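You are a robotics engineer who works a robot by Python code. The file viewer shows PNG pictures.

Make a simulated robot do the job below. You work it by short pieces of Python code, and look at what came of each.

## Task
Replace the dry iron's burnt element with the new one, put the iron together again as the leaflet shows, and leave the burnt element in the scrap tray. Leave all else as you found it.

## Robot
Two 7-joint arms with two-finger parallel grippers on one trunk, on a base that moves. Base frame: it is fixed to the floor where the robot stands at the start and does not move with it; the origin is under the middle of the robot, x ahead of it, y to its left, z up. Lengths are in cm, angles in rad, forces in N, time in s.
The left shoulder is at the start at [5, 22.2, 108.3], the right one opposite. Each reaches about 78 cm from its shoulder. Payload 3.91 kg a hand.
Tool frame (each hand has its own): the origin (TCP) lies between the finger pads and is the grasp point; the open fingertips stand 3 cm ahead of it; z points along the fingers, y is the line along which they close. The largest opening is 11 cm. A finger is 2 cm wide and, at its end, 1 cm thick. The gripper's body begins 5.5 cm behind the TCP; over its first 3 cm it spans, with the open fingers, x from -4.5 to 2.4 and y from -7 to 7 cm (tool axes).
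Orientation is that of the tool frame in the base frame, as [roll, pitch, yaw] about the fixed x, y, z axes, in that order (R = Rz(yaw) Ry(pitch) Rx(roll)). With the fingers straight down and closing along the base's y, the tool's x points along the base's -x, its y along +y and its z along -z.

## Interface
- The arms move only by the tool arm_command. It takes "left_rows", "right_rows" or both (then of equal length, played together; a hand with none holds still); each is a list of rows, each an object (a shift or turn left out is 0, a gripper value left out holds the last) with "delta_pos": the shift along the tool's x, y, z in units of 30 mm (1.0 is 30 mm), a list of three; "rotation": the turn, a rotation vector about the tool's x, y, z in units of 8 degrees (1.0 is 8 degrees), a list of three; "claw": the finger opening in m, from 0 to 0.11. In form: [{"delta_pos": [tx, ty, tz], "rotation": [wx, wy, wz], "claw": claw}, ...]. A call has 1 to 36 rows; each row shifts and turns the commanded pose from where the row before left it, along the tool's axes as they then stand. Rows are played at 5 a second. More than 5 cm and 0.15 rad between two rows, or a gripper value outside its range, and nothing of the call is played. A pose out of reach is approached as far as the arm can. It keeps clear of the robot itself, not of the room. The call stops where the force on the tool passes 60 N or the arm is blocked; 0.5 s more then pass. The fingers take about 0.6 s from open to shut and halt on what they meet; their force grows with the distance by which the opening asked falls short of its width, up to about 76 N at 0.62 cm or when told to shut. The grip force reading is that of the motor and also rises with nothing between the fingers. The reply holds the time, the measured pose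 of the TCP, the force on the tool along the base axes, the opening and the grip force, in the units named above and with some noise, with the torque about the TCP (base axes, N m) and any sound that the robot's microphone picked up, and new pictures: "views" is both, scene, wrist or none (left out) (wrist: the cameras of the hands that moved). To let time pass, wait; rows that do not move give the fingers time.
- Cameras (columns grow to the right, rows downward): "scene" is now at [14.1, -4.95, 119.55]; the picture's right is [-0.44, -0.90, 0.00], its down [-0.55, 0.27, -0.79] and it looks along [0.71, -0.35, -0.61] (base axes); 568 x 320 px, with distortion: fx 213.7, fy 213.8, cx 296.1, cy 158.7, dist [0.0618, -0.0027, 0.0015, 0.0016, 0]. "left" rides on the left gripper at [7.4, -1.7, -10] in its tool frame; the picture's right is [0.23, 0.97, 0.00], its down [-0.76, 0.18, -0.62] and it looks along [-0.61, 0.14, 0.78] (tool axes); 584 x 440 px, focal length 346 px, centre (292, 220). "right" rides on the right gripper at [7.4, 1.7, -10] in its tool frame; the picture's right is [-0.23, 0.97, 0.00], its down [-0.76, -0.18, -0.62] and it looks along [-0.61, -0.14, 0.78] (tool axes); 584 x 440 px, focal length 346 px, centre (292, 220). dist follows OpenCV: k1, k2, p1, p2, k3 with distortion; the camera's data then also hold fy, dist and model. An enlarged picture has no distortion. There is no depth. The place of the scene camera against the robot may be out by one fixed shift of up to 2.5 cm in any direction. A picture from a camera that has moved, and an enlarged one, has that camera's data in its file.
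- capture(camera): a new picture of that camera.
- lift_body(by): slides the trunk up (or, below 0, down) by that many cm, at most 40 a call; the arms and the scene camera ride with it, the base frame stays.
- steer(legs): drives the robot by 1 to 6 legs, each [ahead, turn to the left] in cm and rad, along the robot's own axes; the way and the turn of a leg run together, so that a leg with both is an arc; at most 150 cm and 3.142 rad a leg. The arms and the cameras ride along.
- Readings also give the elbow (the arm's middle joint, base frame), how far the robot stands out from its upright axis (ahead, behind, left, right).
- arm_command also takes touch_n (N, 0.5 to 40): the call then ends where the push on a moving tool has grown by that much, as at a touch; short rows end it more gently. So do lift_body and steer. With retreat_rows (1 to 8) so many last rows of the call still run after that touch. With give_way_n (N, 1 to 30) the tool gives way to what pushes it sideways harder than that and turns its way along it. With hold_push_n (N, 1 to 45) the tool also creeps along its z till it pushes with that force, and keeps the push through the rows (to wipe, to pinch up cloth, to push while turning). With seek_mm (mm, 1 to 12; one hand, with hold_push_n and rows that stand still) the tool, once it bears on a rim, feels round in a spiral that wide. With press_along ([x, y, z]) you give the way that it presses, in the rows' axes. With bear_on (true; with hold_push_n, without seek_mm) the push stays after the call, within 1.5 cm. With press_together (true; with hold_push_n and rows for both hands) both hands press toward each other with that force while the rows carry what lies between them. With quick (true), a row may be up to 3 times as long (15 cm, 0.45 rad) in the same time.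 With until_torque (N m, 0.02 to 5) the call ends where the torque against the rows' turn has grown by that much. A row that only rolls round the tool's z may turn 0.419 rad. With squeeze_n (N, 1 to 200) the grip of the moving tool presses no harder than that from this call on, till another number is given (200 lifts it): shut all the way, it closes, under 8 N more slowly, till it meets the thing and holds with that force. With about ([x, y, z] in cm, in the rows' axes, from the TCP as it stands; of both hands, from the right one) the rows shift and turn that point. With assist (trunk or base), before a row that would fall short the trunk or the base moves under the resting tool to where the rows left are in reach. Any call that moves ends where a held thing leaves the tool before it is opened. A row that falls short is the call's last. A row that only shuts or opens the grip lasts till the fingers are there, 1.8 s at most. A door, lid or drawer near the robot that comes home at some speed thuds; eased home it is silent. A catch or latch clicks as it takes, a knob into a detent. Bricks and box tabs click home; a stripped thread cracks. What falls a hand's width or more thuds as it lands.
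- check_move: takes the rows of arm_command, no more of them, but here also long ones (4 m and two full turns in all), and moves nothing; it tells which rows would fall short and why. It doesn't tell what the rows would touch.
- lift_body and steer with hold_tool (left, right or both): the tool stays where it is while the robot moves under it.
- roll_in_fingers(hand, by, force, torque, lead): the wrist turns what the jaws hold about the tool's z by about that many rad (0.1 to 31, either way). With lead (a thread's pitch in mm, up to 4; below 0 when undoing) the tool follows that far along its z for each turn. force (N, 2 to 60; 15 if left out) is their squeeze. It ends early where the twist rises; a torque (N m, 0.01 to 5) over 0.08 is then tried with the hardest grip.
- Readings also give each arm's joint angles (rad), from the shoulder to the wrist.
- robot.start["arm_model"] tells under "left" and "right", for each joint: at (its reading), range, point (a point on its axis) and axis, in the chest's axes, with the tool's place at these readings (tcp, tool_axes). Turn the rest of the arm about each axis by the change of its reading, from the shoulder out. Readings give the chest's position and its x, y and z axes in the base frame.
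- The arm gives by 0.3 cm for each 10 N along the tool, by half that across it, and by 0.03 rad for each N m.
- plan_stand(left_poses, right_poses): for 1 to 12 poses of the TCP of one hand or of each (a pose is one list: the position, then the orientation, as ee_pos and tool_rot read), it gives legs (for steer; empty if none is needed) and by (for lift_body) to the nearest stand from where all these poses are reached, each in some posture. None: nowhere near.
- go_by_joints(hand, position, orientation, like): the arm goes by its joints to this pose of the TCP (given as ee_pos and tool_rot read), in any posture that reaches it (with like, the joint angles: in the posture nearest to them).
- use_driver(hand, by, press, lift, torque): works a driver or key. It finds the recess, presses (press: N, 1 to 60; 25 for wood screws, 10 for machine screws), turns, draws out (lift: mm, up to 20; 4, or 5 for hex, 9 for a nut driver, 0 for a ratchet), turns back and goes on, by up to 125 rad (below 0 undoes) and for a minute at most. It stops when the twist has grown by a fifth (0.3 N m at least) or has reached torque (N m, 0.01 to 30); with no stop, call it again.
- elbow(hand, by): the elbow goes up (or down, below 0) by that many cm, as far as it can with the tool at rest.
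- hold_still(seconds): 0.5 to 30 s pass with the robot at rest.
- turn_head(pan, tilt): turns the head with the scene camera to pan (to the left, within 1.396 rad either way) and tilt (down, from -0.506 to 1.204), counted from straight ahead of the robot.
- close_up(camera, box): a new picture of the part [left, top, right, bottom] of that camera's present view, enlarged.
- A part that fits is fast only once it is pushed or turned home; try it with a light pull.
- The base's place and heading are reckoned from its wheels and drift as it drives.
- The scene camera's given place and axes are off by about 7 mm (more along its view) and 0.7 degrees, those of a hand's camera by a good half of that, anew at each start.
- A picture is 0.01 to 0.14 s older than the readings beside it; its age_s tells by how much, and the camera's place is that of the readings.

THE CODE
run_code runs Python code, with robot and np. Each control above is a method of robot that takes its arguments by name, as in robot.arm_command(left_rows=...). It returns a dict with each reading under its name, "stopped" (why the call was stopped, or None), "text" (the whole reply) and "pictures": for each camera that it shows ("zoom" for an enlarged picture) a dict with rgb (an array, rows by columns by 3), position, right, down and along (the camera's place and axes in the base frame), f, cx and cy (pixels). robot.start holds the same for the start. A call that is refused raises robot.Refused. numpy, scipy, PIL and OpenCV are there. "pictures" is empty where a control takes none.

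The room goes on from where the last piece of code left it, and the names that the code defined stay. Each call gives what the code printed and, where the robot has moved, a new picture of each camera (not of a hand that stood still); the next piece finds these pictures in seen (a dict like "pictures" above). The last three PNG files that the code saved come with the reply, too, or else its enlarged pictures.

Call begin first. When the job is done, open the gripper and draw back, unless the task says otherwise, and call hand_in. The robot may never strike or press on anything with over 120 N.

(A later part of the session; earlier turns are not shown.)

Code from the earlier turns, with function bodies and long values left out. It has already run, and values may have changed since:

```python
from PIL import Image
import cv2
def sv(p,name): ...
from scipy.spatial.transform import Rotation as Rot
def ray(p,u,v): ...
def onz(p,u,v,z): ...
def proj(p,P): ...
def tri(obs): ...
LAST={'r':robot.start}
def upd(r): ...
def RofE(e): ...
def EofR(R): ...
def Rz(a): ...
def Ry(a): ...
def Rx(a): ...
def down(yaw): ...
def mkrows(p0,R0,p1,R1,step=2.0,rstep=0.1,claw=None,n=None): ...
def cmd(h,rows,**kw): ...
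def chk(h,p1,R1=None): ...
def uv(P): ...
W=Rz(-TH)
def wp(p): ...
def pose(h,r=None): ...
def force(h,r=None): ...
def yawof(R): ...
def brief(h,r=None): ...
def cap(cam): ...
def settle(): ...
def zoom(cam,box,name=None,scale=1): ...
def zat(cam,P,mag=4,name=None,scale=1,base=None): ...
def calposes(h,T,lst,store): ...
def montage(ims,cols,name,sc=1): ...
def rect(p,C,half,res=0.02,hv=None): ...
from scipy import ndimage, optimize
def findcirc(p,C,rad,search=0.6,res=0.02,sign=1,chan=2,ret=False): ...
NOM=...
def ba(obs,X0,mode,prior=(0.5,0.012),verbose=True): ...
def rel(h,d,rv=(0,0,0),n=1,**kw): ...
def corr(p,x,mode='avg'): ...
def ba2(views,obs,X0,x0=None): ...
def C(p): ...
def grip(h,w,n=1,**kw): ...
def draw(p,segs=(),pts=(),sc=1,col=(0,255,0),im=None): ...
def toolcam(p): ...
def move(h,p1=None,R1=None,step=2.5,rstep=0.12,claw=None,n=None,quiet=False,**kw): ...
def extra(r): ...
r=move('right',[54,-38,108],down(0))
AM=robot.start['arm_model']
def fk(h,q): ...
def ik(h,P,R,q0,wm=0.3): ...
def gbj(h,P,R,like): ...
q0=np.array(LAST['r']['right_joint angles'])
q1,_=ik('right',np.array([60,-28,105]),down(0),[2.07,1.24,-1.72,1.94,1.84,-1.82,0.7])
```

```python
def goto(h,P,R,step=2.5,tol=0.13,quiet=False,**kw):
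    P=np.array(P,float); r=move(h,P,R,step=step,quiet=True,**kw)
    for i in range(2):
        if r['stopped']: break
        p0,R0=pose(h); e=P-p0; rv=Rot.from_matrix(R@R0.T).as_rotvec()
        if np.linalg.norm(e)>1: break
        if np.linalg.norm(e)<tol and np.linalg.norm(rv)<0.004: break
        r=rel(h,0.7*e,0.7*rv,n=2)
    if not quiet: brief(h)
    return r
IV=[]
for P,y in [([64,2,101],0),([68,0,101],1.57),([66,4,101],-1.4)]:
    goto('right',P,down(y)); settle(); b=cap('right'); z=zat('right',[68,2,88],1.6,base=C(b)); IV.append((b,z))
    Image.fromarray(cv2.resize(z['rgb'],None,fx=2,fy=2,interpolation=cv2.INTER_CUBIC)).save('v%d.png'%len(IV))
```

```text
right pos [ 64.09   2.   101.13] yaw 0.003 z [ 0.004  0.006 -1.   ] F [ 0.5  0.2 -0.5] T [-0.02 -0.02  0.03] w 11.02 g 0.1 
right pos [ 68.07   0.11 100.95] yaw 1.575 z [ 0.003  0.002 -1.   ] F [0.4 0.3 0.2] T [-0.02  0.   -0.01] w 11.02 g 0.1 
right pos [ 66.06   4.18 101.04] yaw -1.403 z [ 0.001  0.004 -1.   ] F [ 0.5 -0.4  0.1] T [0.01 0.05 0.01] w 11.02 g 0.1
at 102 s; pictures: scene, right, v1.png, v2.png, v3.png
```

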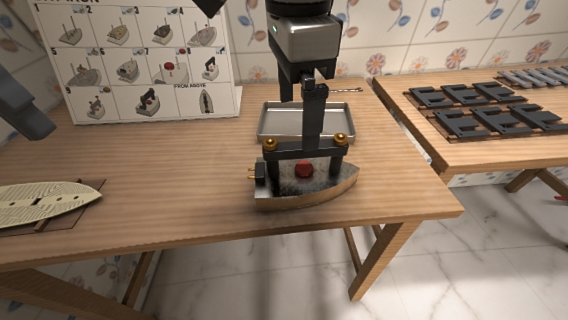

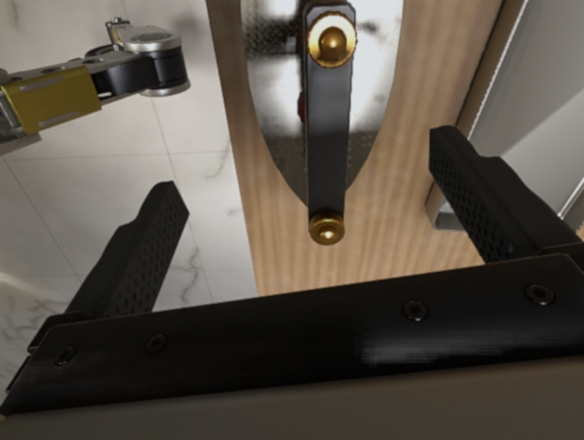

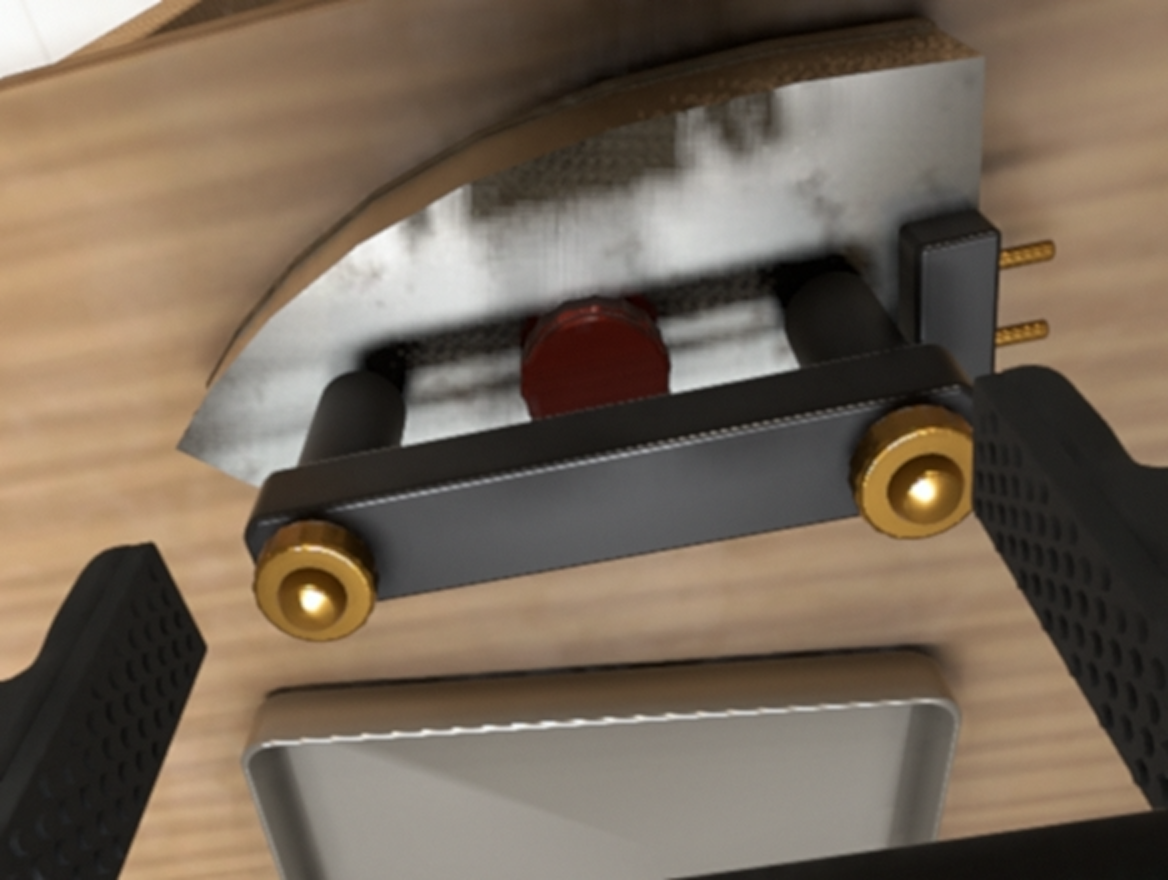

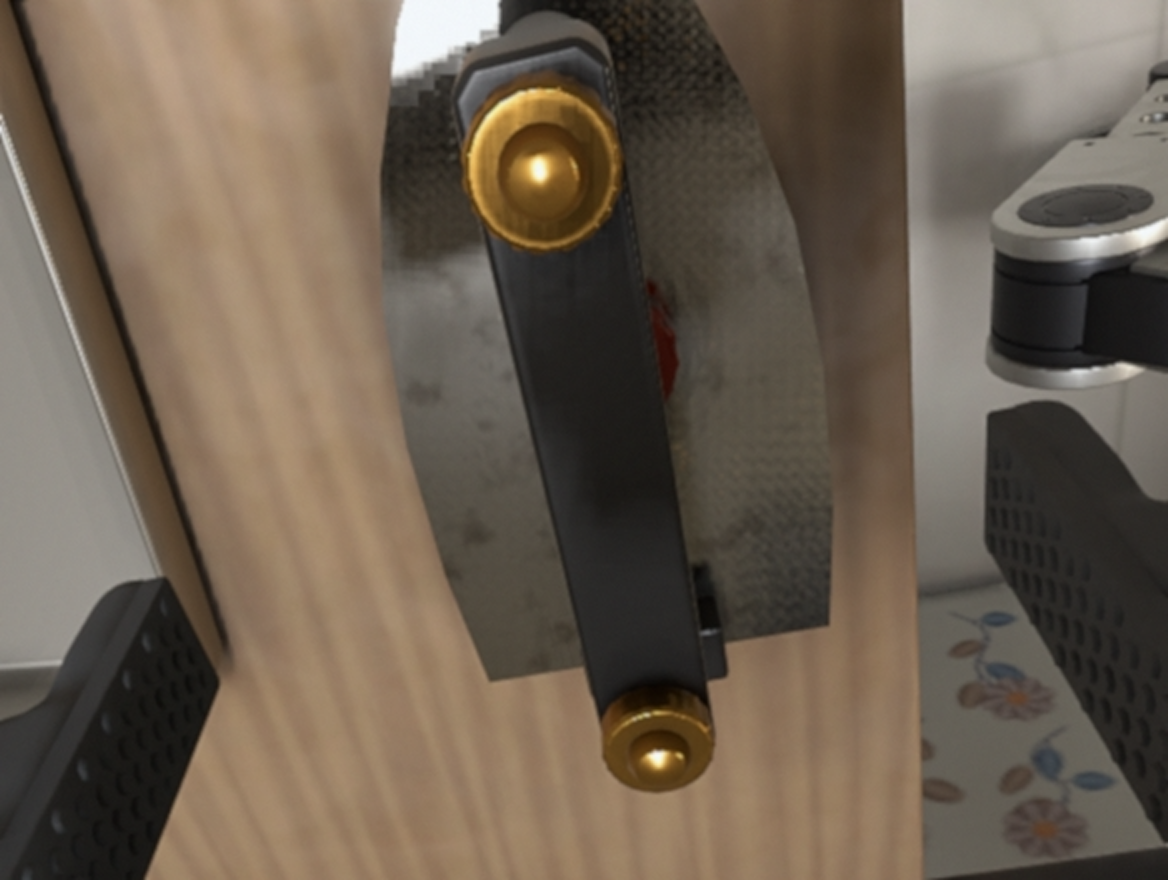

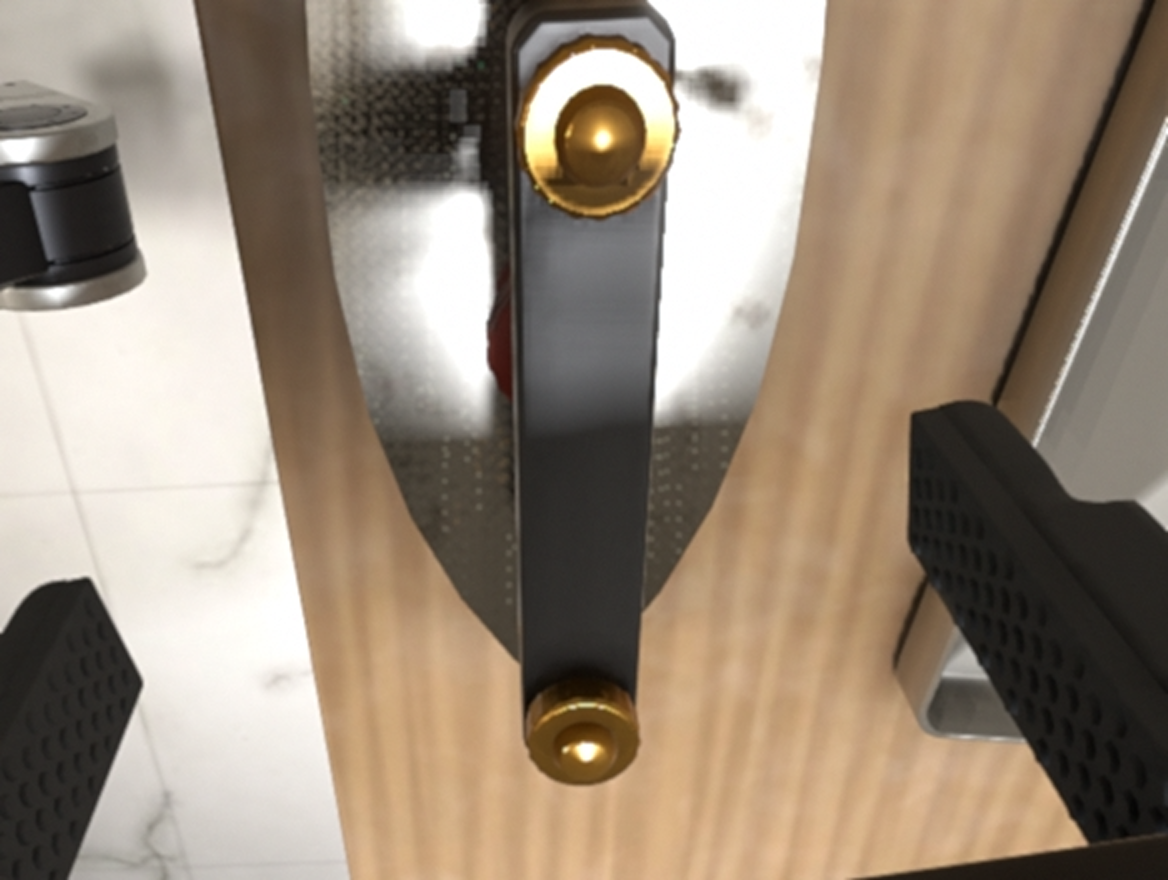

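```python
Z=[C(z) for b,z in IV]
def T_(lst): 
    X,r=tri([(Z[i],u/2,v/2) for i,u,v in lst]); return X,r
NF,r=T_([(0,314,590),(1,541,168),(2,583,740)]); print(NF,r)
NR,r=T_([(0,918,483),(1,658,750),(2,600,131)]); print(NR,r, np.linalg.norm(NF-NR))
K,r=T_([(0,984,58),(1,829,625)]); print(K,r)
print(onz(Z[1],492/2,681/2,K[2]),onz(Z[0],177/2,447/2,K[2]))
ims=[]
for N in (NF,NR):
    for z in Z: 
        im=rect(z,N,2,0.0125); cv2.circle(im,(160,160),int(1.15/0.0125),(0,255,0),1); ims.append(im)
montage(ims,3,'a.png')
```

```text
[67.678 -3.635 92.75 ] [0.067, 0.015, 0.056]
[67.788  8.368 92.817] [0.109, 0.049, 0.076] 12.003303624779939
[62.721 11.782 84.786] [0.002, 0.002]
[72.714 11.683 84.786] [67.554 -8.739 84.786]
at 102 s; pictures: a.png
```

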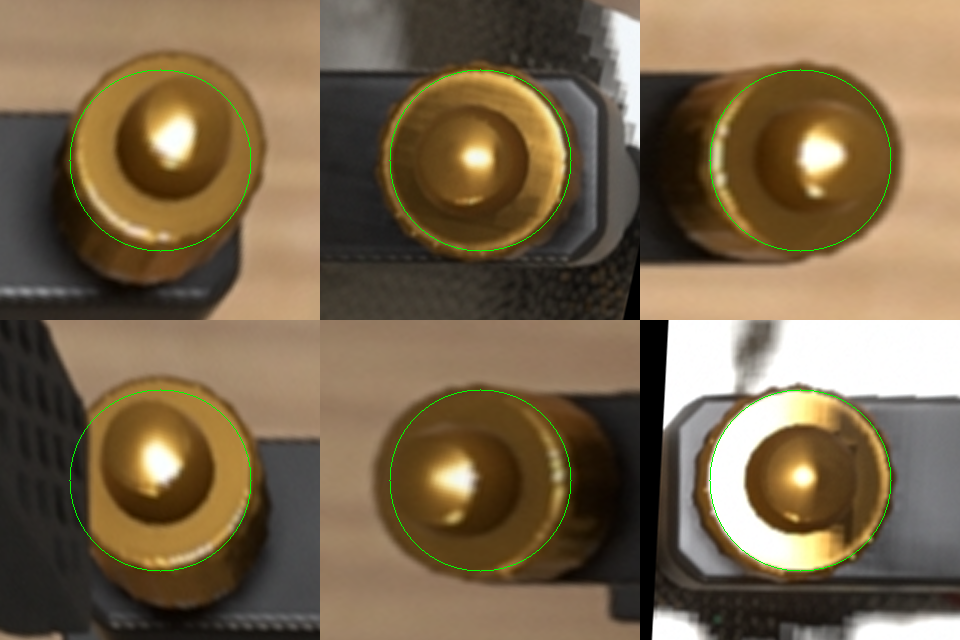

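```python
def avgpos(h):
    b=cap(h); t,Rn=NOM[h]; return (b['tp']+b['position']-b['tR']@t)/2
def touch(h,d,n=3,step=0.15,**kw):
    d=np.array(d,float); k=int(np.ceil(np.linalg.norm(d)/step))
    r=rel(h,d,n=k,touch_n=n,**kw); brief(h); return r
goto('right',[66,-17,101],down(0),claw=0.3)
goto('right',[66,-17,85.2],down(0))
r=touch('right',[0,0,-2.2],2.5,0.1); print(extra(r)); settle(); brief('right'); print(avgpos('right'))
rel('right',[0,0,2],n=2); brief('right')
r=touch('right',[0,0,-2.6],2.5,0.08); print(extra(r)); settle(); brief('right'); print(avgpos('right'))
rel('right',[0,0,4],n=2); brief('right')
```

```text
right pos [ 65.84 -17.06 101.  ] yaw 0.003 z [ 0.002 -0.    -1.   ] F [ 0.3 -0.1  0.2] T [ 0.02 -0.01 -0.03] w 0.36 g 0.1 
right pos [ 66.03 -16.93  85.16] yaw 0.003 z [ 0.002  0.002 -1.   ] F [ 0.8 -0.4 -0.2] T [-0.03  0.05 -0.01] w 0.36 g 0.0 
right pos [ 65.85 -17.    83.14] yaw 0.002 z [ 0.002 -0.    -1.   ] F [-0.4 -0.2 -0.9] T [-0.02 -0.01 -0.03] w 0.36 g 0.0 
["right joints allow a turn about the tool's z of: [2.094, -3.84]"]
right pos [ 65.84 -17.01  83.13] yaw 0.002 z [ 0.002  0.002 -1.   ] F [0.1 0.1 0.2] T [-0.01  0.02 -0.02] w 0.36 g 0.2 
[ 65.869 -16.912  83.116]
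right pos [ 66.05 -16.96  85.18] yaw 0.003 z [ 0.002  0.002 -1.   ] F [-0.4  0.6 -0.2] T [-0.01  0.03 -0.01] w 0.36 g 0.0 
right pos [ 66.02 -16.86  82.97] yaw -0.004 z [ 0.001  0.002 -1.   ] F [0.6 1.2 0.4] T [-0.02  0.04  0.03] w 0.37 g 0.0 STOP:stopped in row 29 (right hand): the force on the tool changed by as much as was asked; the commanded pose now lies on the row's line, as far along as the tool got
["right joints allow a turn about the tool's z of: [2.094, -3.84]", "stopped in row 29 (right hand): the force on the tool changed by as much as was asked; the commanded pose now lies on the row's line, as far along as the tool got"]
right pos [ 66.02 -16.86  82.97] yaw -0.004 z [ 0.001  0.002 -1.   ] F [0.  0.1 0.2] T [0.   0.02 0.01] w 0.35 g 0.0 
[ 66.09  -16.874  83.027]
right pos [ 66.   -16.87  87.07] yaw -0.004 z [ 0.001  0.004 -1.   ] F [-0.5 -0.4  0.7] T [-0.02  0.01  0.  ] w 0.35 g 0.0
at 123 s; pictures: scene, right
```

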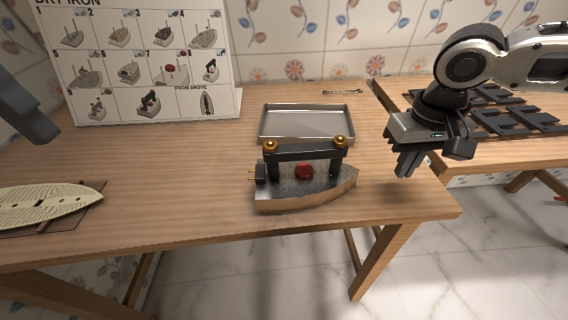

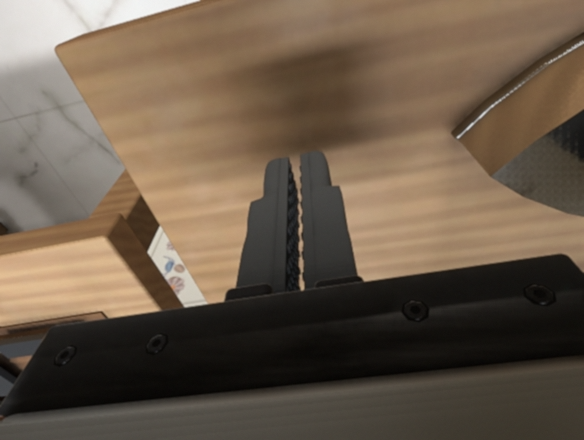

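```python
move('right',[66,-17,83.6],down(0),quiet=True)
r=touch('right',[0,0,-1.0],6,0.08); settle(); brief('right'); print(avgpos('right'))
rel('right',[0,0,3],n=2)
move('right',[66,-17,99],down(0),quiet=True)
goto('right',[67.73,2.4,99],down(0)); goto('right',[67.73,2.4,96],down(0))
r=touch('right',[0,0,-2.5],3,0.08); settle(); brief('right'); print(avgpos('right'))
rel('right',[0,0,5],n=3); brief('right')
```

```text
right pos [ 66.   -17.04  83.08] yaw 0.003 z [ 0.002 -0.001 -1.   ] F [-0.1  0.3  0.5] T [-0.01  0.04  0.  ] w 0.35 g 0.0 STOP:stopped in row 10 (right hand): the force on the tool changed by as much as was asked; the commanded pose now lies on the row's line, as far along as the tool got
right pos [ 66.   -17.04  83.08] yaw 0.003 z [ 0.002 -0.001 -1.   ] F [-0.2  0.   0.2] T [-0.03  0.03  0.  ] w 0.35 g 0.0 
[ 65.965 -17.062  83.078]
right pos [67.71  2.44 98.99] yaw 0.004 z [-0.004  0.    -1.   ] F [-0.3 -0.1  1.1] T [ 0.01  0.02 -0.01] w 0.35 g 0.1 
right pos [67.78  2.4  95.99] yaw 0.005 z [-0.005  0.    -1.   ] F [-0.2  0.   0. ] T [-0.    0.03 -0.02] w 0.35 g 0.1 
right pos [67.99  2.28 94.69] yaw 0.005 z [-0.005  0.    -1.   ] F [ 0.4 -0.2  0.5] T [-0.   -0.01 -0.03] w 0.35 g 0.0 STOP:stopped in row 19 (right hand): the force on the tool changed by as much as was asked; the commanded pose now lies on the row's line, as far along as the tool got
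right pos [67.99  2.28 94.69] yaw 0.005 z [-0.005  0.    -1.   ] F [ 0.5 -0.1  0.4] T [-0.05 -0.02 -0.03] w 0.35 g 0.1 
[67.923  2.246 94.751]
right pos [67.62  2.33 99.99] yaw 0.005 z [-0.005  0.    -1.   ] F [-0.1 -0.  -1.1] T [-0.01 -0.   -0.03] w 0.35 g 0.1
at 141 s; pictures: scene, right
```

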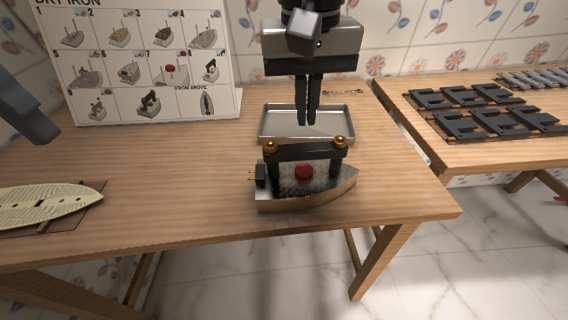

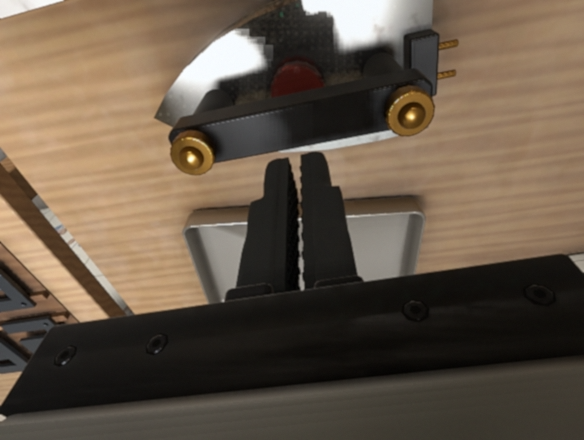

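```python
def rview(p,Cc,half=2.0,res=0.0125,circles=(),grid=0.5,hv=None,lines=()):
    Cc=np.array(Cc,float); hv=hv or half
    im=rect(p,Cc,half,res,hv).copy(); n,m=im.shape[:2]
    def px(P): return (int(round(((Cc[1]+hv-P[1])/res-0.5)*16)),int(round(((Cc[0]+half-P[0])/res-0.5)*16)))
    for P,r_ in circles: cv2.circle(im,px(P),int(r_/res*16),(0,255,0),1,cv2.LINE_AA,4)
    for L in lines: cv2.polylines(im,[np.array([px(P) for P in L],np.int32)],False,(0,255,255),1,cv2.LINE_AA,4)
    if grid:
        for k in range(-int(half/grid),int(half/grid)+1):
            a=px(Cc+[k*grid,0,0])[1]//16; cv2.line(im,(0,a),(12 if k==0 else 6,a),(255,0,255),1)
        for k in range(-int(hv/grid),int(hv/grid)+1):
            a=px(Cc+[0,k*grid,0])[0]//16; cv2.line(im,(a,0),(a,12 if k==0 else 6),(255,0,255),1)
    return im
def look(h,P,mag=4):
    return C(zat(h,P,mag,base=C(cap(h))))
NF[2]=NR[2]=92.85
ims=[];LV=[]
for N in (NR,NF):
  for y in ((0,1.57) if N is NR else (1.57,0)):
    goto('right',[N[0],N[1],98],down(y),claw=6); settle(); z=look('right',N,4); LV.append(z)
    ims.append(rview(z,N,circles=[(N,1.2),(N,0.7)]))
montage(ims,2,'a.png')
```

```text
right pos [67.66  8.3  98.08] yaw -0.004 z [-0.005  0.    -1.   ] F [-0.1 -0.3 -0.4] T [-0.   -0.01  0.01] w 6.01 g 0.0 
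right pos [67.87  8.51 97.93] yaw 1.565 z [ 0.004 -0.002 -1.   ] F [-0.2  0.1 -0.3] T [ 0.02 -0.02  0.  ] w 6.01 g 0.0 
right pos [67.75 -3.59 98.03] yaw 1.569 z [-0.006  0.    -1.   ] F [ 0.4  0.5 -0.7] T [ 0.    0.   -0.02] w 6.01 g 0.1 
right pos [67.7  -3.55 98.07] yaw -0.000 z [-0.004  0.002 -1.   ] F [ 0.3  0.7 -0.8] T [ 0.01 -0.02  0.  ] w 6.01 g 0.1
at 158 s; pictures: scene, right, a.png
```

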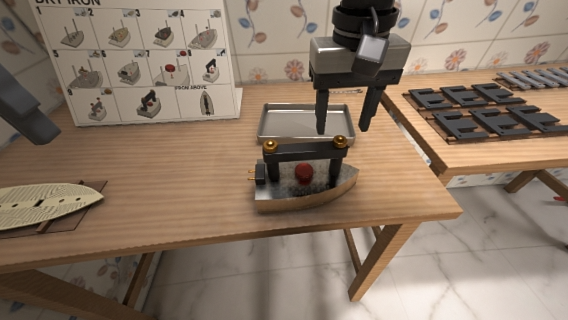

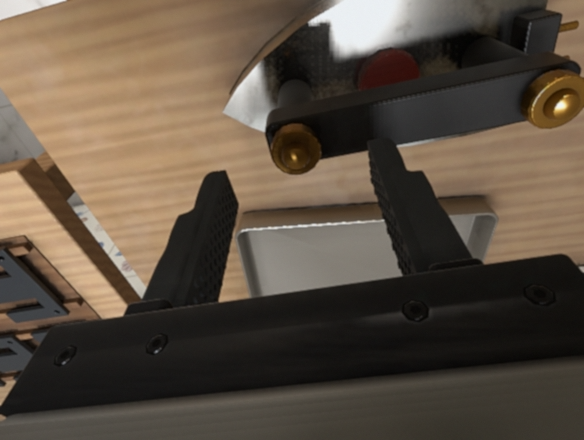

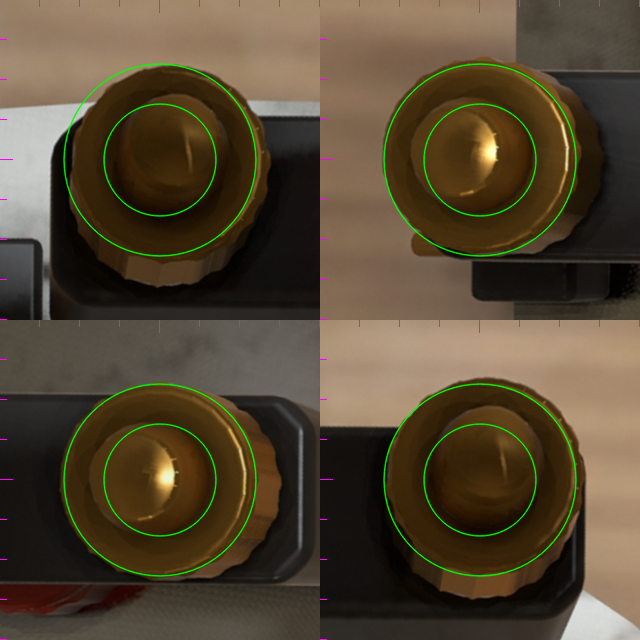

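```python
NF=np.array([67.70,-3.67,92.85]); NR=np.array([67.77,8.30,92.85])
goto('right',[NF[0],NF[1],96.5],down(0),claw=3.6)
goto('right',[NF[0],NF[1],94.92],down(0),step=0.5)
S1=zoom('scene',[240,120,380,220])
r=grip('right',0,squeeze_n=25); settle(); brief('right')
for i in range(5):
    r=upd(robot.arm_command(right_rows=[{'rotation':[0,0,-0.25]}]*2,until_torque=0.4)); brief('right')
    if r['stopped']: break
S2=zoom('scene',[240,120,380,220])
montage([S1['rgb'],S2['rgb']],2,'a.png')
```

```text
right pos [67.67 -3.65 96.48] yaw 0.001 z [ 0.006  0.002 -1.   ] F [ 0.2  0.8 -0.8] T [-0.04 -0.01 -0.02] w 3.62 g 0.1 
right pos [67.65 -3.78 94.95] yaw -0.000 z [-0.003  0.003 -1.   ] F [ 0.3 -0.2  0. ] T [-0.01  0.02 -0.02] w 3.62 g 0.0 
right pos [67.65 -3.79 94.94] yaw -0.000 z [-0.003  0.002 -1.   ] F [-0.9 -2.9  0.5] T [0.02 0.01 0.05] w 2.39 g 20.9 
right pos [67.65 -3.79 94.94] yaw 0.066 z [-0.004  0.    -1.   ] F [-0.1 -0.5  2.4] T [-0.05  0.04 -0.04] w 2.39 g 20.9 
right pos [67.65 -3.78 94.94] yaw 0.134 z [-0.001  0.001 -1.   ] F [2.3 0.1 1.9] T [-0.03 -0.05 -0.06] w 2.39 g 21.0 
right pos [67.65 -3.77 94.94] yaw 0.205 z [-0.     0.001 -1.   ] F [-0.1 -0.3  0.1] T [ 0.04 -0.01 -0.07] w 2.39 g 20.7 
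right pos [67.65 -3.77 94.94] yaw 0.276 z [ 0.002 -0.    -1.   ] F [-0.1 -0.   0.2] T [ 0.01  0.02 -0.07] w 2.39 g 21.0 
right pos [67.63 -3.76 94.94] yaw 0.348 z [-0.001  0.001 -1.   ] F [-0.1  1.7 -0.5] T [-0.02  0.   -0.07] w 2.39 g 21.3
at 167 s; pictures: scene, right, a.png
```

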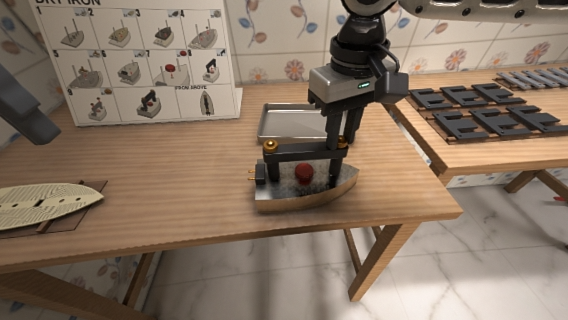

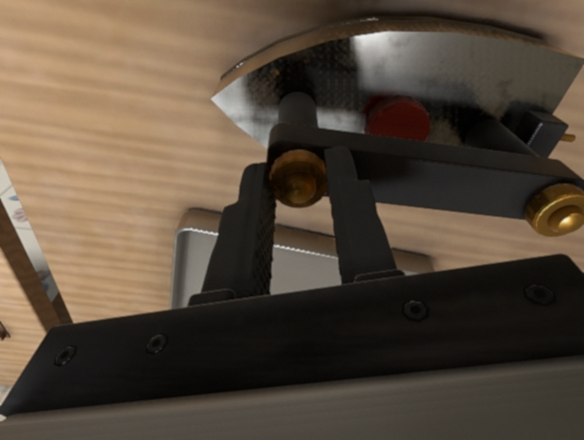

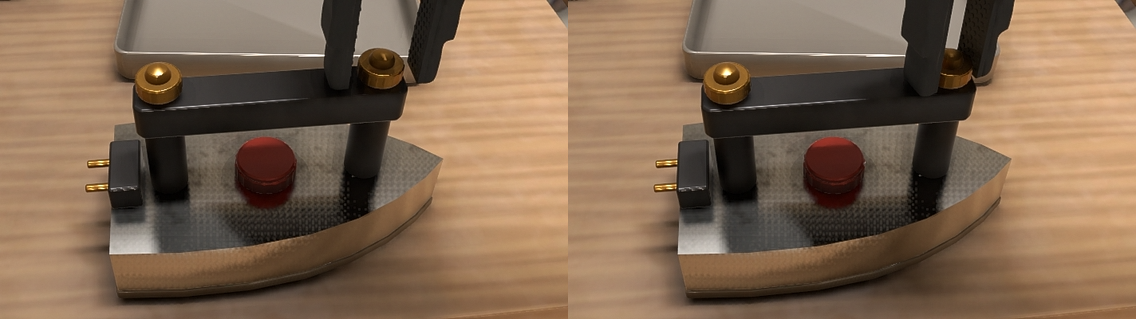

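```python
def roll(h,by,**kw):
    r=upd(robot.roll_in_fingers(hand=h,by=float(by),**kw)); brief(h); print(extra(r),r['clock']); return r
Za=look('right',NF,5)
r=roll('right',-6.28,force=20,lead=-1.0)
settle(); Zb=look('right',NF,5)
S2=zoom('scene',[300,125,380,170])
montage([Za['rgb'],Zb['rgb'],S2['rgb']],2,'a.png')
```

```text
right pos [67.61 -3.76 95.13] yaw -2.789 z [-0.002 -0.004 -1.   ] F [-0.1 -0.1 -0.1] T [0.   0.   0.03] w 3.79 g 0.1 
['fingers rolled: -6.283', 'strokes: 3'] 188.7
at 189 s; pictures: scene, right, a.png
```

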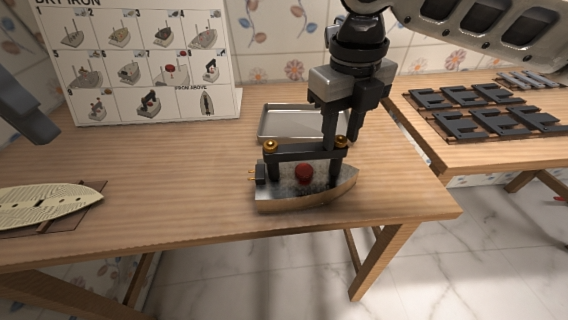

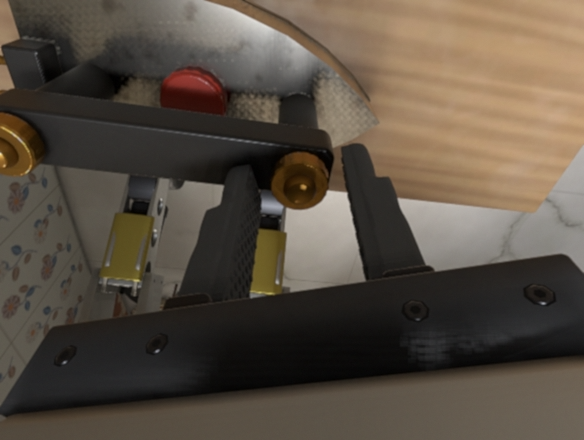

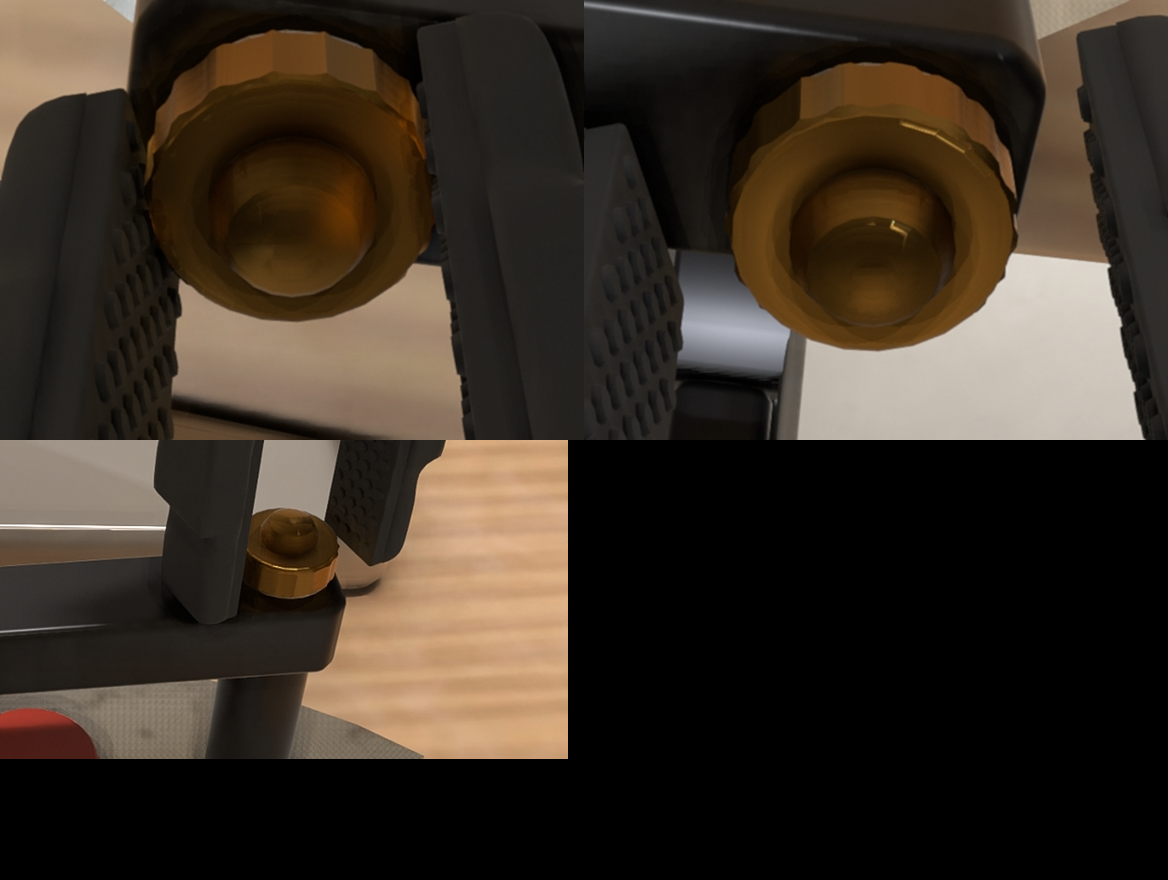

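```python
r=roll('right',-12.56,force=20,lead=-1.0)
settle(); Zb=look('right',NF+[0,0,0.4],5)
S2=zoom('scene',[300,125,380,170])
montage([Zb['rgb'],S2['rgb']],2,'a.png')
```

```text
right pos [67.61 -3.61 95.4 ] yaw -2.790 z [ 0.004 -0.009 -1.   ] F [-0.1 -0.2  0.2] T [0.   0.01 0.  ] w 3.79 g 0.0 
['fingers rolled: -12.566', 'strokes: 5'] 244.0
at 245 s; pictures: scene, right, a.png
```

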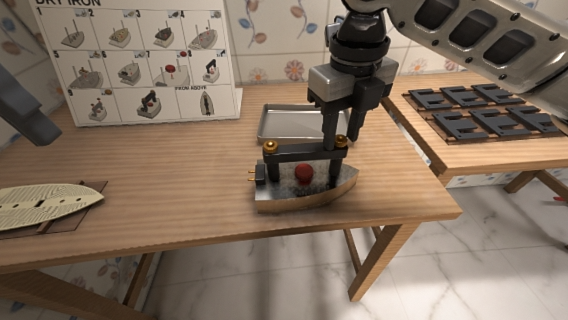

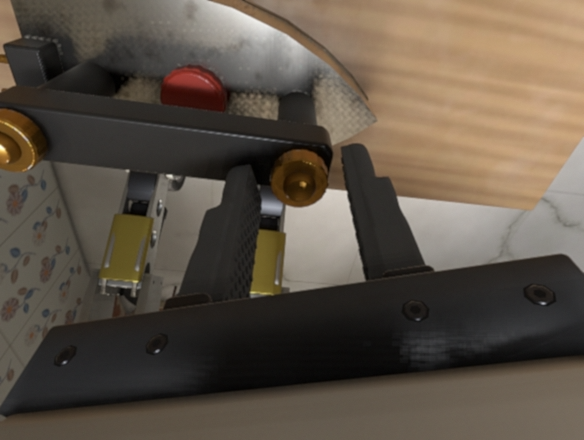

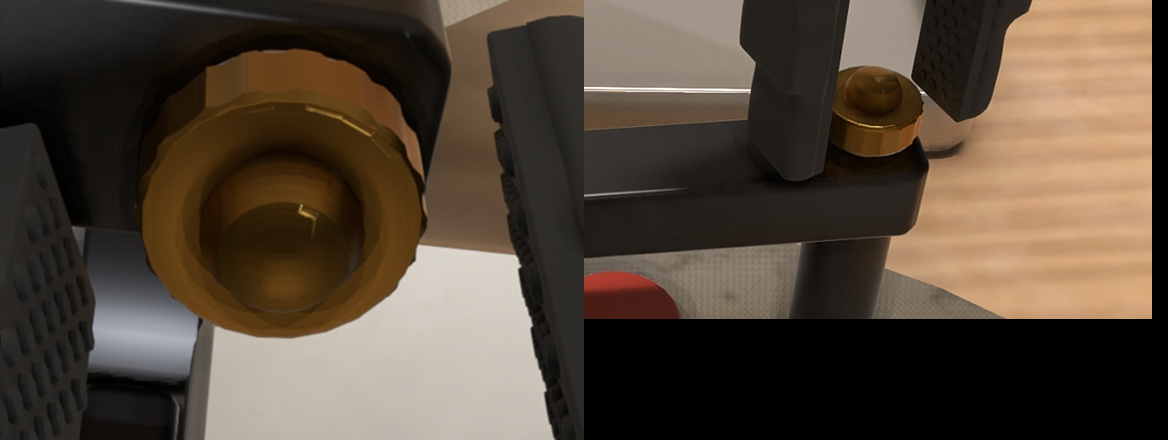

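```python
r=roll('right',-25,force=20,lead=-1.0)
settle(); Zb=look('right',NF+[0,0,0.6],5)
S2=zoom('scene',[300,120,380,165])
montage([Zb['rgb'],S2['rgb']],2,'a.png')
```

```text
right pos [67.5  -3.68 96.07] yaw -2.441 z [ 0.003 -0.005 -1.   ] F [-0.3  0.9  0.5] T [ 0.01 -0.    0.03] w 2.38 g 19.2 STOP:it has come off its thread and is still held
['fingers rolled: -6.632', 'strokes: 3', 'stopped: it has come off its thread and is still held'] 273.3
at 274 s; pictures: scene, right, a.png
```

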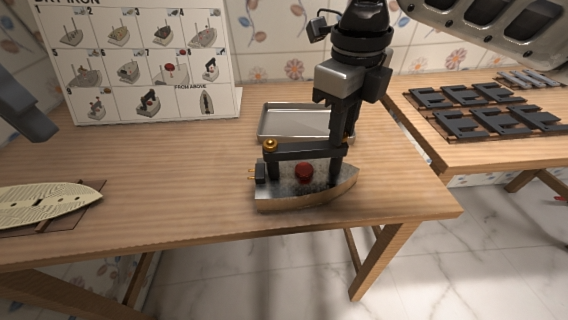

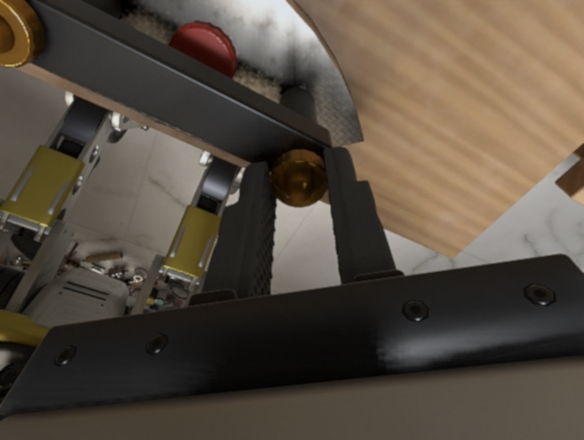

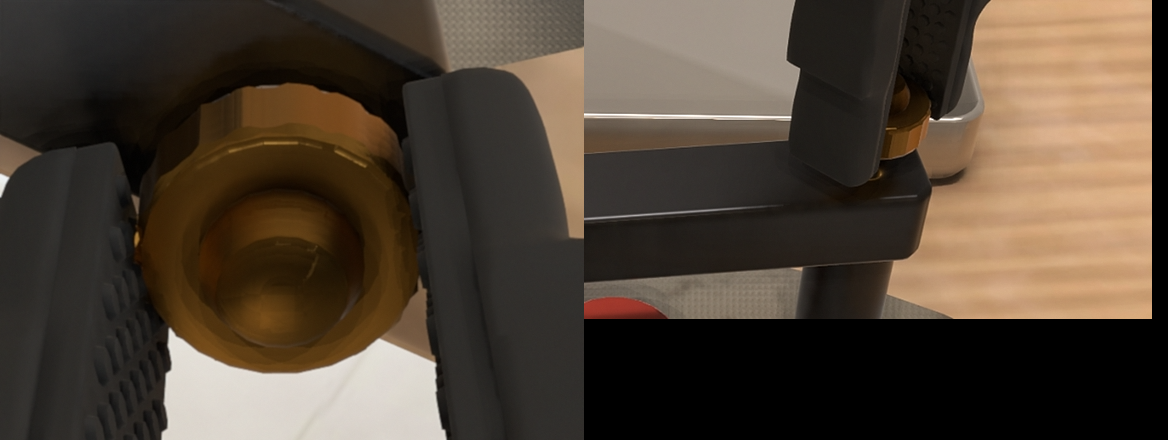

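```python
def yawto(h,yaw,rstep=0.3):
    p,R=pose(h); j7=LAST['r'][h+'_joint angles'][6]; s=-1 if h=='right' else 1
    d=(yaw-yawof(R)+np.pi)%(2*np.pi)-np.pi
    d=min([d,d+2*np.pi,d-2*np.pi],key=lambda x:(abs(j7+s*x)>2.85,abs(x)))
    n=max(1,int(np.ceil(abs(d)/rstep)))
    return cmd(h,[{'rotation':[0,0,float(-d/n/np.radians(8))]}]*n)
rel('right',[0,0,1.0],n=4); brief('right'); rel('right',[0,0,3],n=3); brief('right')
yawto('right',0); brief('right')
goto('right',[64,-21,100],down(0)); settle()
ps=cap('scene'); pr=C(cap('right'))
print(proj(ps,NR),proj(ps,[62.72,11.78,84.7]),proj(ps,[67.55,-8.74,84.7]))
a=rview(ps,[85,15,80],30,0.1,grid=5,hv=50)
b=rview(pr,[75,-15,80],30,0.1,grid=5,hv=20)
Image.fromarray(np.hstack([a,b])).save('a.png')
```

```text
right pos [67.58 -3.89 97.09] yaw -2.441 z [ 0.001 -0.006 -1.   ] F [ 0.2 -0.6 -0.2] T [ 0.   -0.01  0.03] w 2.37 g 21.9 
right pos [ 67.66  -3.64 100.06] yaw -2.439 z [ 0.001 -0.006 -1.   ] F [ 0.9  0.2 -0.8] T [ 0.03  0.01 -0.05] w 2.37 g 22.3 
right pos [ 67.68  -3.65 100.03] yaw 0.002 z [ 0.001 -0.005 -1.   ] F [ 0.5  0.5 -0.1] T [-0.02  0.02  0.02] w 2.37 g 22.7 
right pos [ 64.03 -20.83 100.06] yaw -0.000 z [ 0.     0.001 -1.   ] F [-0.3  0.1 -0.2] T [-0.01 -0.    0.01] w 2.37 g 22.6 
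[271.615 144.986] [257.283 197.741] [357.311 168.387]
at 283 s; pictures: scene, right, a.png
```

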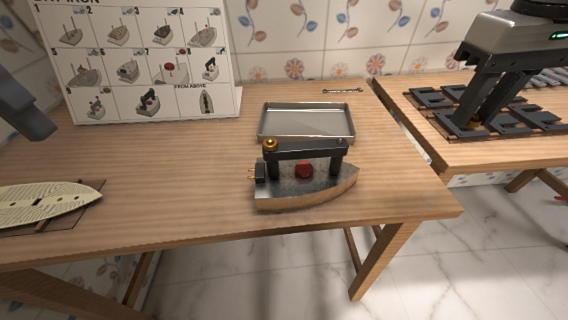

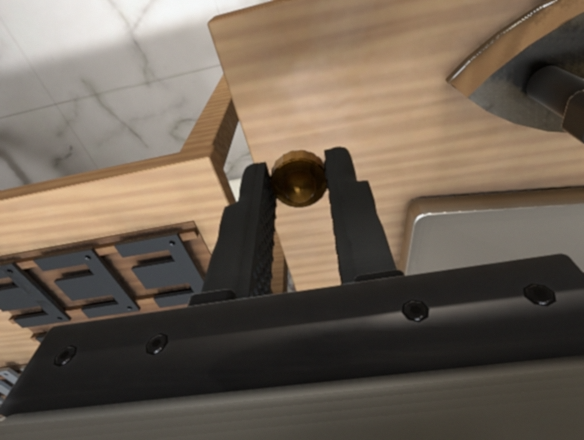

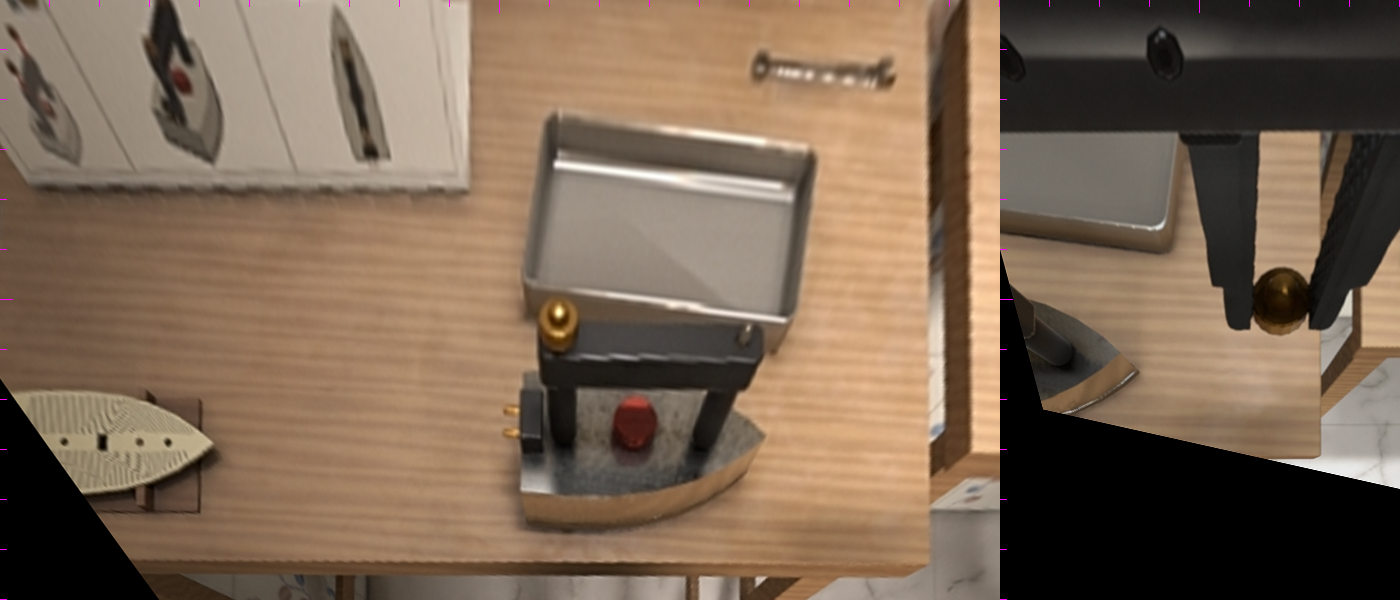

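```python
PARK={}
def setdown(h,name,xy,zhi,R,w,depth=1.5,n=3):
    goto(h,[xy[0],xy[1],zhi],R)
    r=touch(h,[0,0,-depth],n,0.08); settle()
    if not r['stopped']: print('NO TOUCH'); return False
    PARK[name]=(avgpos(h),pose(h)[1],h,LAST['r'][h+'_width']); print(name,PARK[name][0])
    grip(h,w); settle(); brief(h); return True
goto('right',[66,-20,87],down(0))
if setdown('right','capF',(66,-20),84.0,down(0),3.8):
    rel('right',[0,0,4],n=4); settle(); z=look('right',[66,-20,81],4); Image.fromarray(rview(z,[66,-20,81.1],circles=[([66,-20],1.23)])).save('a.png')
```

```text
right pos [ 65.96 -19.81  86.96] yaw -0.000 z [-0.002  0.    -1.   ] F [-0.1 -0.5 -0.4] T [0.02 0.01 0.06] w 2.37 g 22.2 
right pos [ 65.9  -19.85  83.84] yaw -0.000 z [-0.001  0.    -1.   ] F [ 0.3 -0.3  0.4] T [-0.02  0.02  0.03] w 2.37 g 21.8 
right pos [ 66.03 -19.78  83.3 ] yaw -0.000 z [-0.001  0.    -1.   ] F [ 0.2  0.1 -0.1] T [0.01 0.   0.01] w 2.37 g 21.2 STOP:stopped in row 12 (right hand): the force on the tool changed by as much as was asked; the commanded pose now lies on the row's line, as far along as the tool got
capF [ 66.2   -19.919  83.241]
right pos [ 66.15 -19.89  83.26] yaw -0.000 z [-0.001  0.    -1.   ] F [0.1 0.3 0.4] T [0.02 0.02 0.  ] w 3.76 g 0.0
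at 294 s; pictures: scene, right, a.png
```

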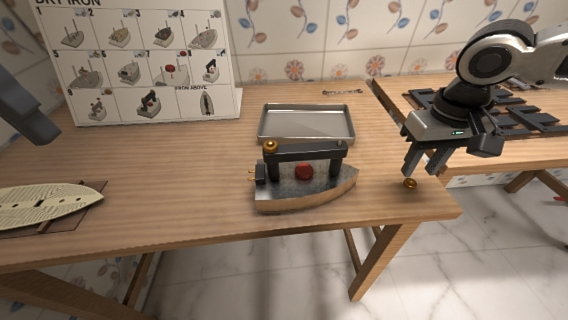

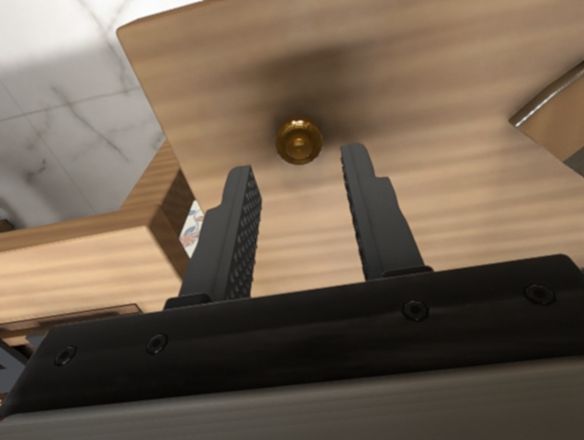

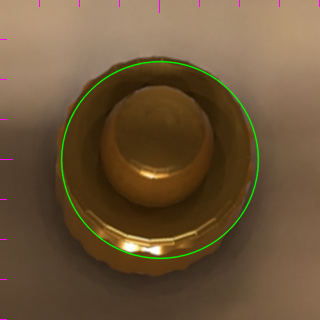

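```python
goto('right',[66,-20,99],down(0),quiet=True)
goto('right',[64,NF[1],98],down(0),quiet=True); settle(); za=look('right',NF+[0,0,-0.5],6)
zs=zoom('scene',[310,125,380,165])
goto('right',[NR[0],NR[1],98],down(0),claw=3.8); settle(); zb=look('right',NR,4)
montage([za['rgb'],zs['rgb'],rview(zb,NR,circles=[(NR,1.23)])],3,'a.png')
goto('right',[NR[0],NR[1],94.95],down(0),step=0.5)
r=grip('right',0,squeeze_n=25); settle(); brief('right')
for i in range(4):
    r=upd(robot.arm_command(right_rows=[{'rotation':[0,0,-0.25]}]*2,until_torque=0.4)); brief('right')
    if r['stopped']: break
```

```text
OFF by [-0.524  0.066 -0.4  ] ["right joints allow a turn about the tool's z of: [1.745, -4.189]"]
right pos [67.75  8.22 98.  ] yaw -0.002 z [-0.002  0.005 -1.   ] F [-0.2  0.5 -0.5] T [-0.07  0.    0.  ] w 3.76 g 0.0 
right pos [67.8   8.28 94.98] yaw 0.006 z [ 0.    -0.002 -1.   ] F [-0.5 -0.   0.5] T [-0.02  0.01  0.02] w 3.76 g 0.0 
right pos [67.81  8.28 94.98] yaw -0.000 z [ 0.001 -0.003 -1.   ] F [ 0.4 -0.   0.1] T [-0.04 -0.08 -0.03] w 2.37 g 20.7 
right pos [67.82  8.29 94.98] yaw 0.068 z [ 0.    -0.001 -1.   ] F [-2.9  0.8  0.8] T [ 0.02 -0.01 -0.07] w 2.37 g 20.7 
right pos [67.82  8.29 94.98] yaw 0.140 z [-0.     0.001 -1.   ] F [ 0.2  2.3 -0.1] T [-0.04 -0.02 -0.05] w 2.37 g 21.0 
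right pos [67.81  8.3  94.98] yaw 0.211 z [ 0.001  0.001 -1.   ] F [0.3 1.2 0. ] T [-0.03 -0.03 -0.07] w 2.37 g 21.2 
right pos [67.82  8.31 94.98] yaw 0.274 z [ 0.    -0.001 -1.   ] F [-3.9 -0.4  0.1] T [-0.02  0.04 -0.08] w 2.37 g 21.5
at 312 s; pictures: scene, right, a.png
```

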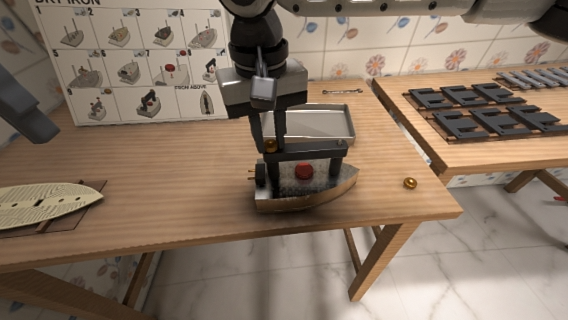

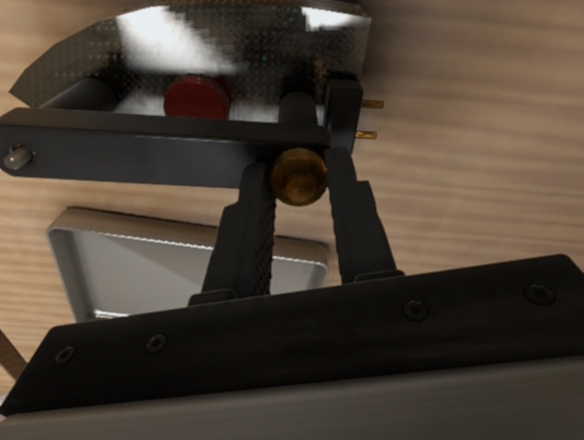

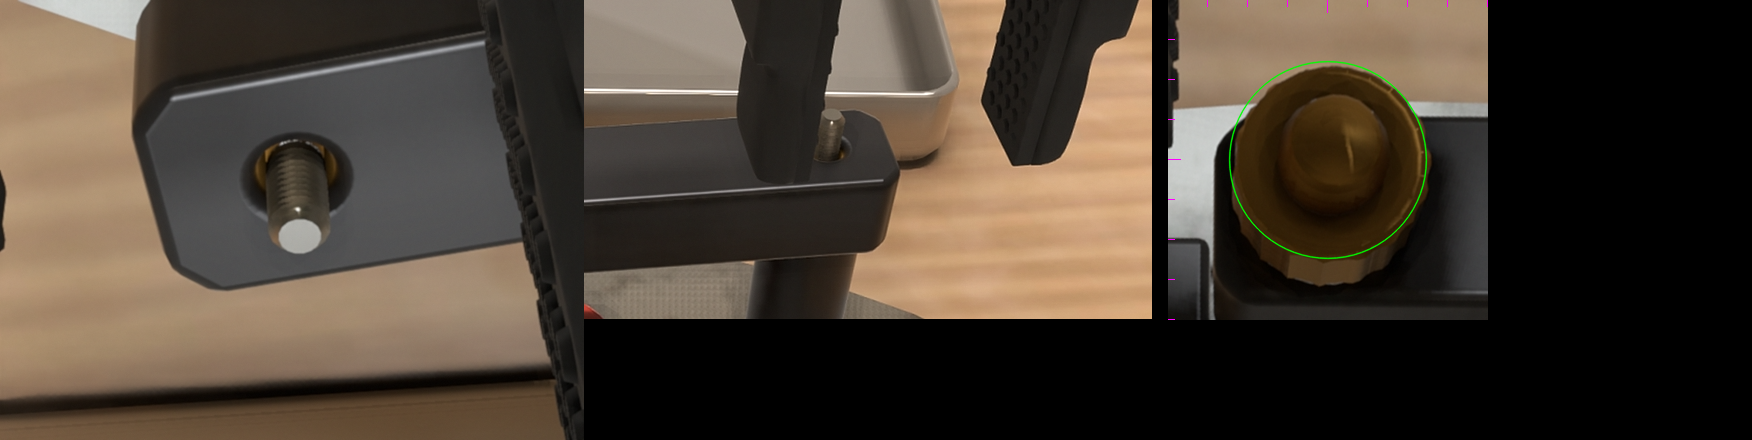

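```python
r=roll('right',-30,force=20,lead=-1.0)
```

```text
right pos [67.7   8.18 95.24] yaw -2.333 z [ 0.002  0.003 -1.   ] F [ 0.1  0.1 -0.1] T [-0.02 -0.02  0.03] w 3.77 g 0.0 
['fingers rolled: -19.373', 'strokes: 7'] 383.3
at 383 s; pictures: scene, right
```

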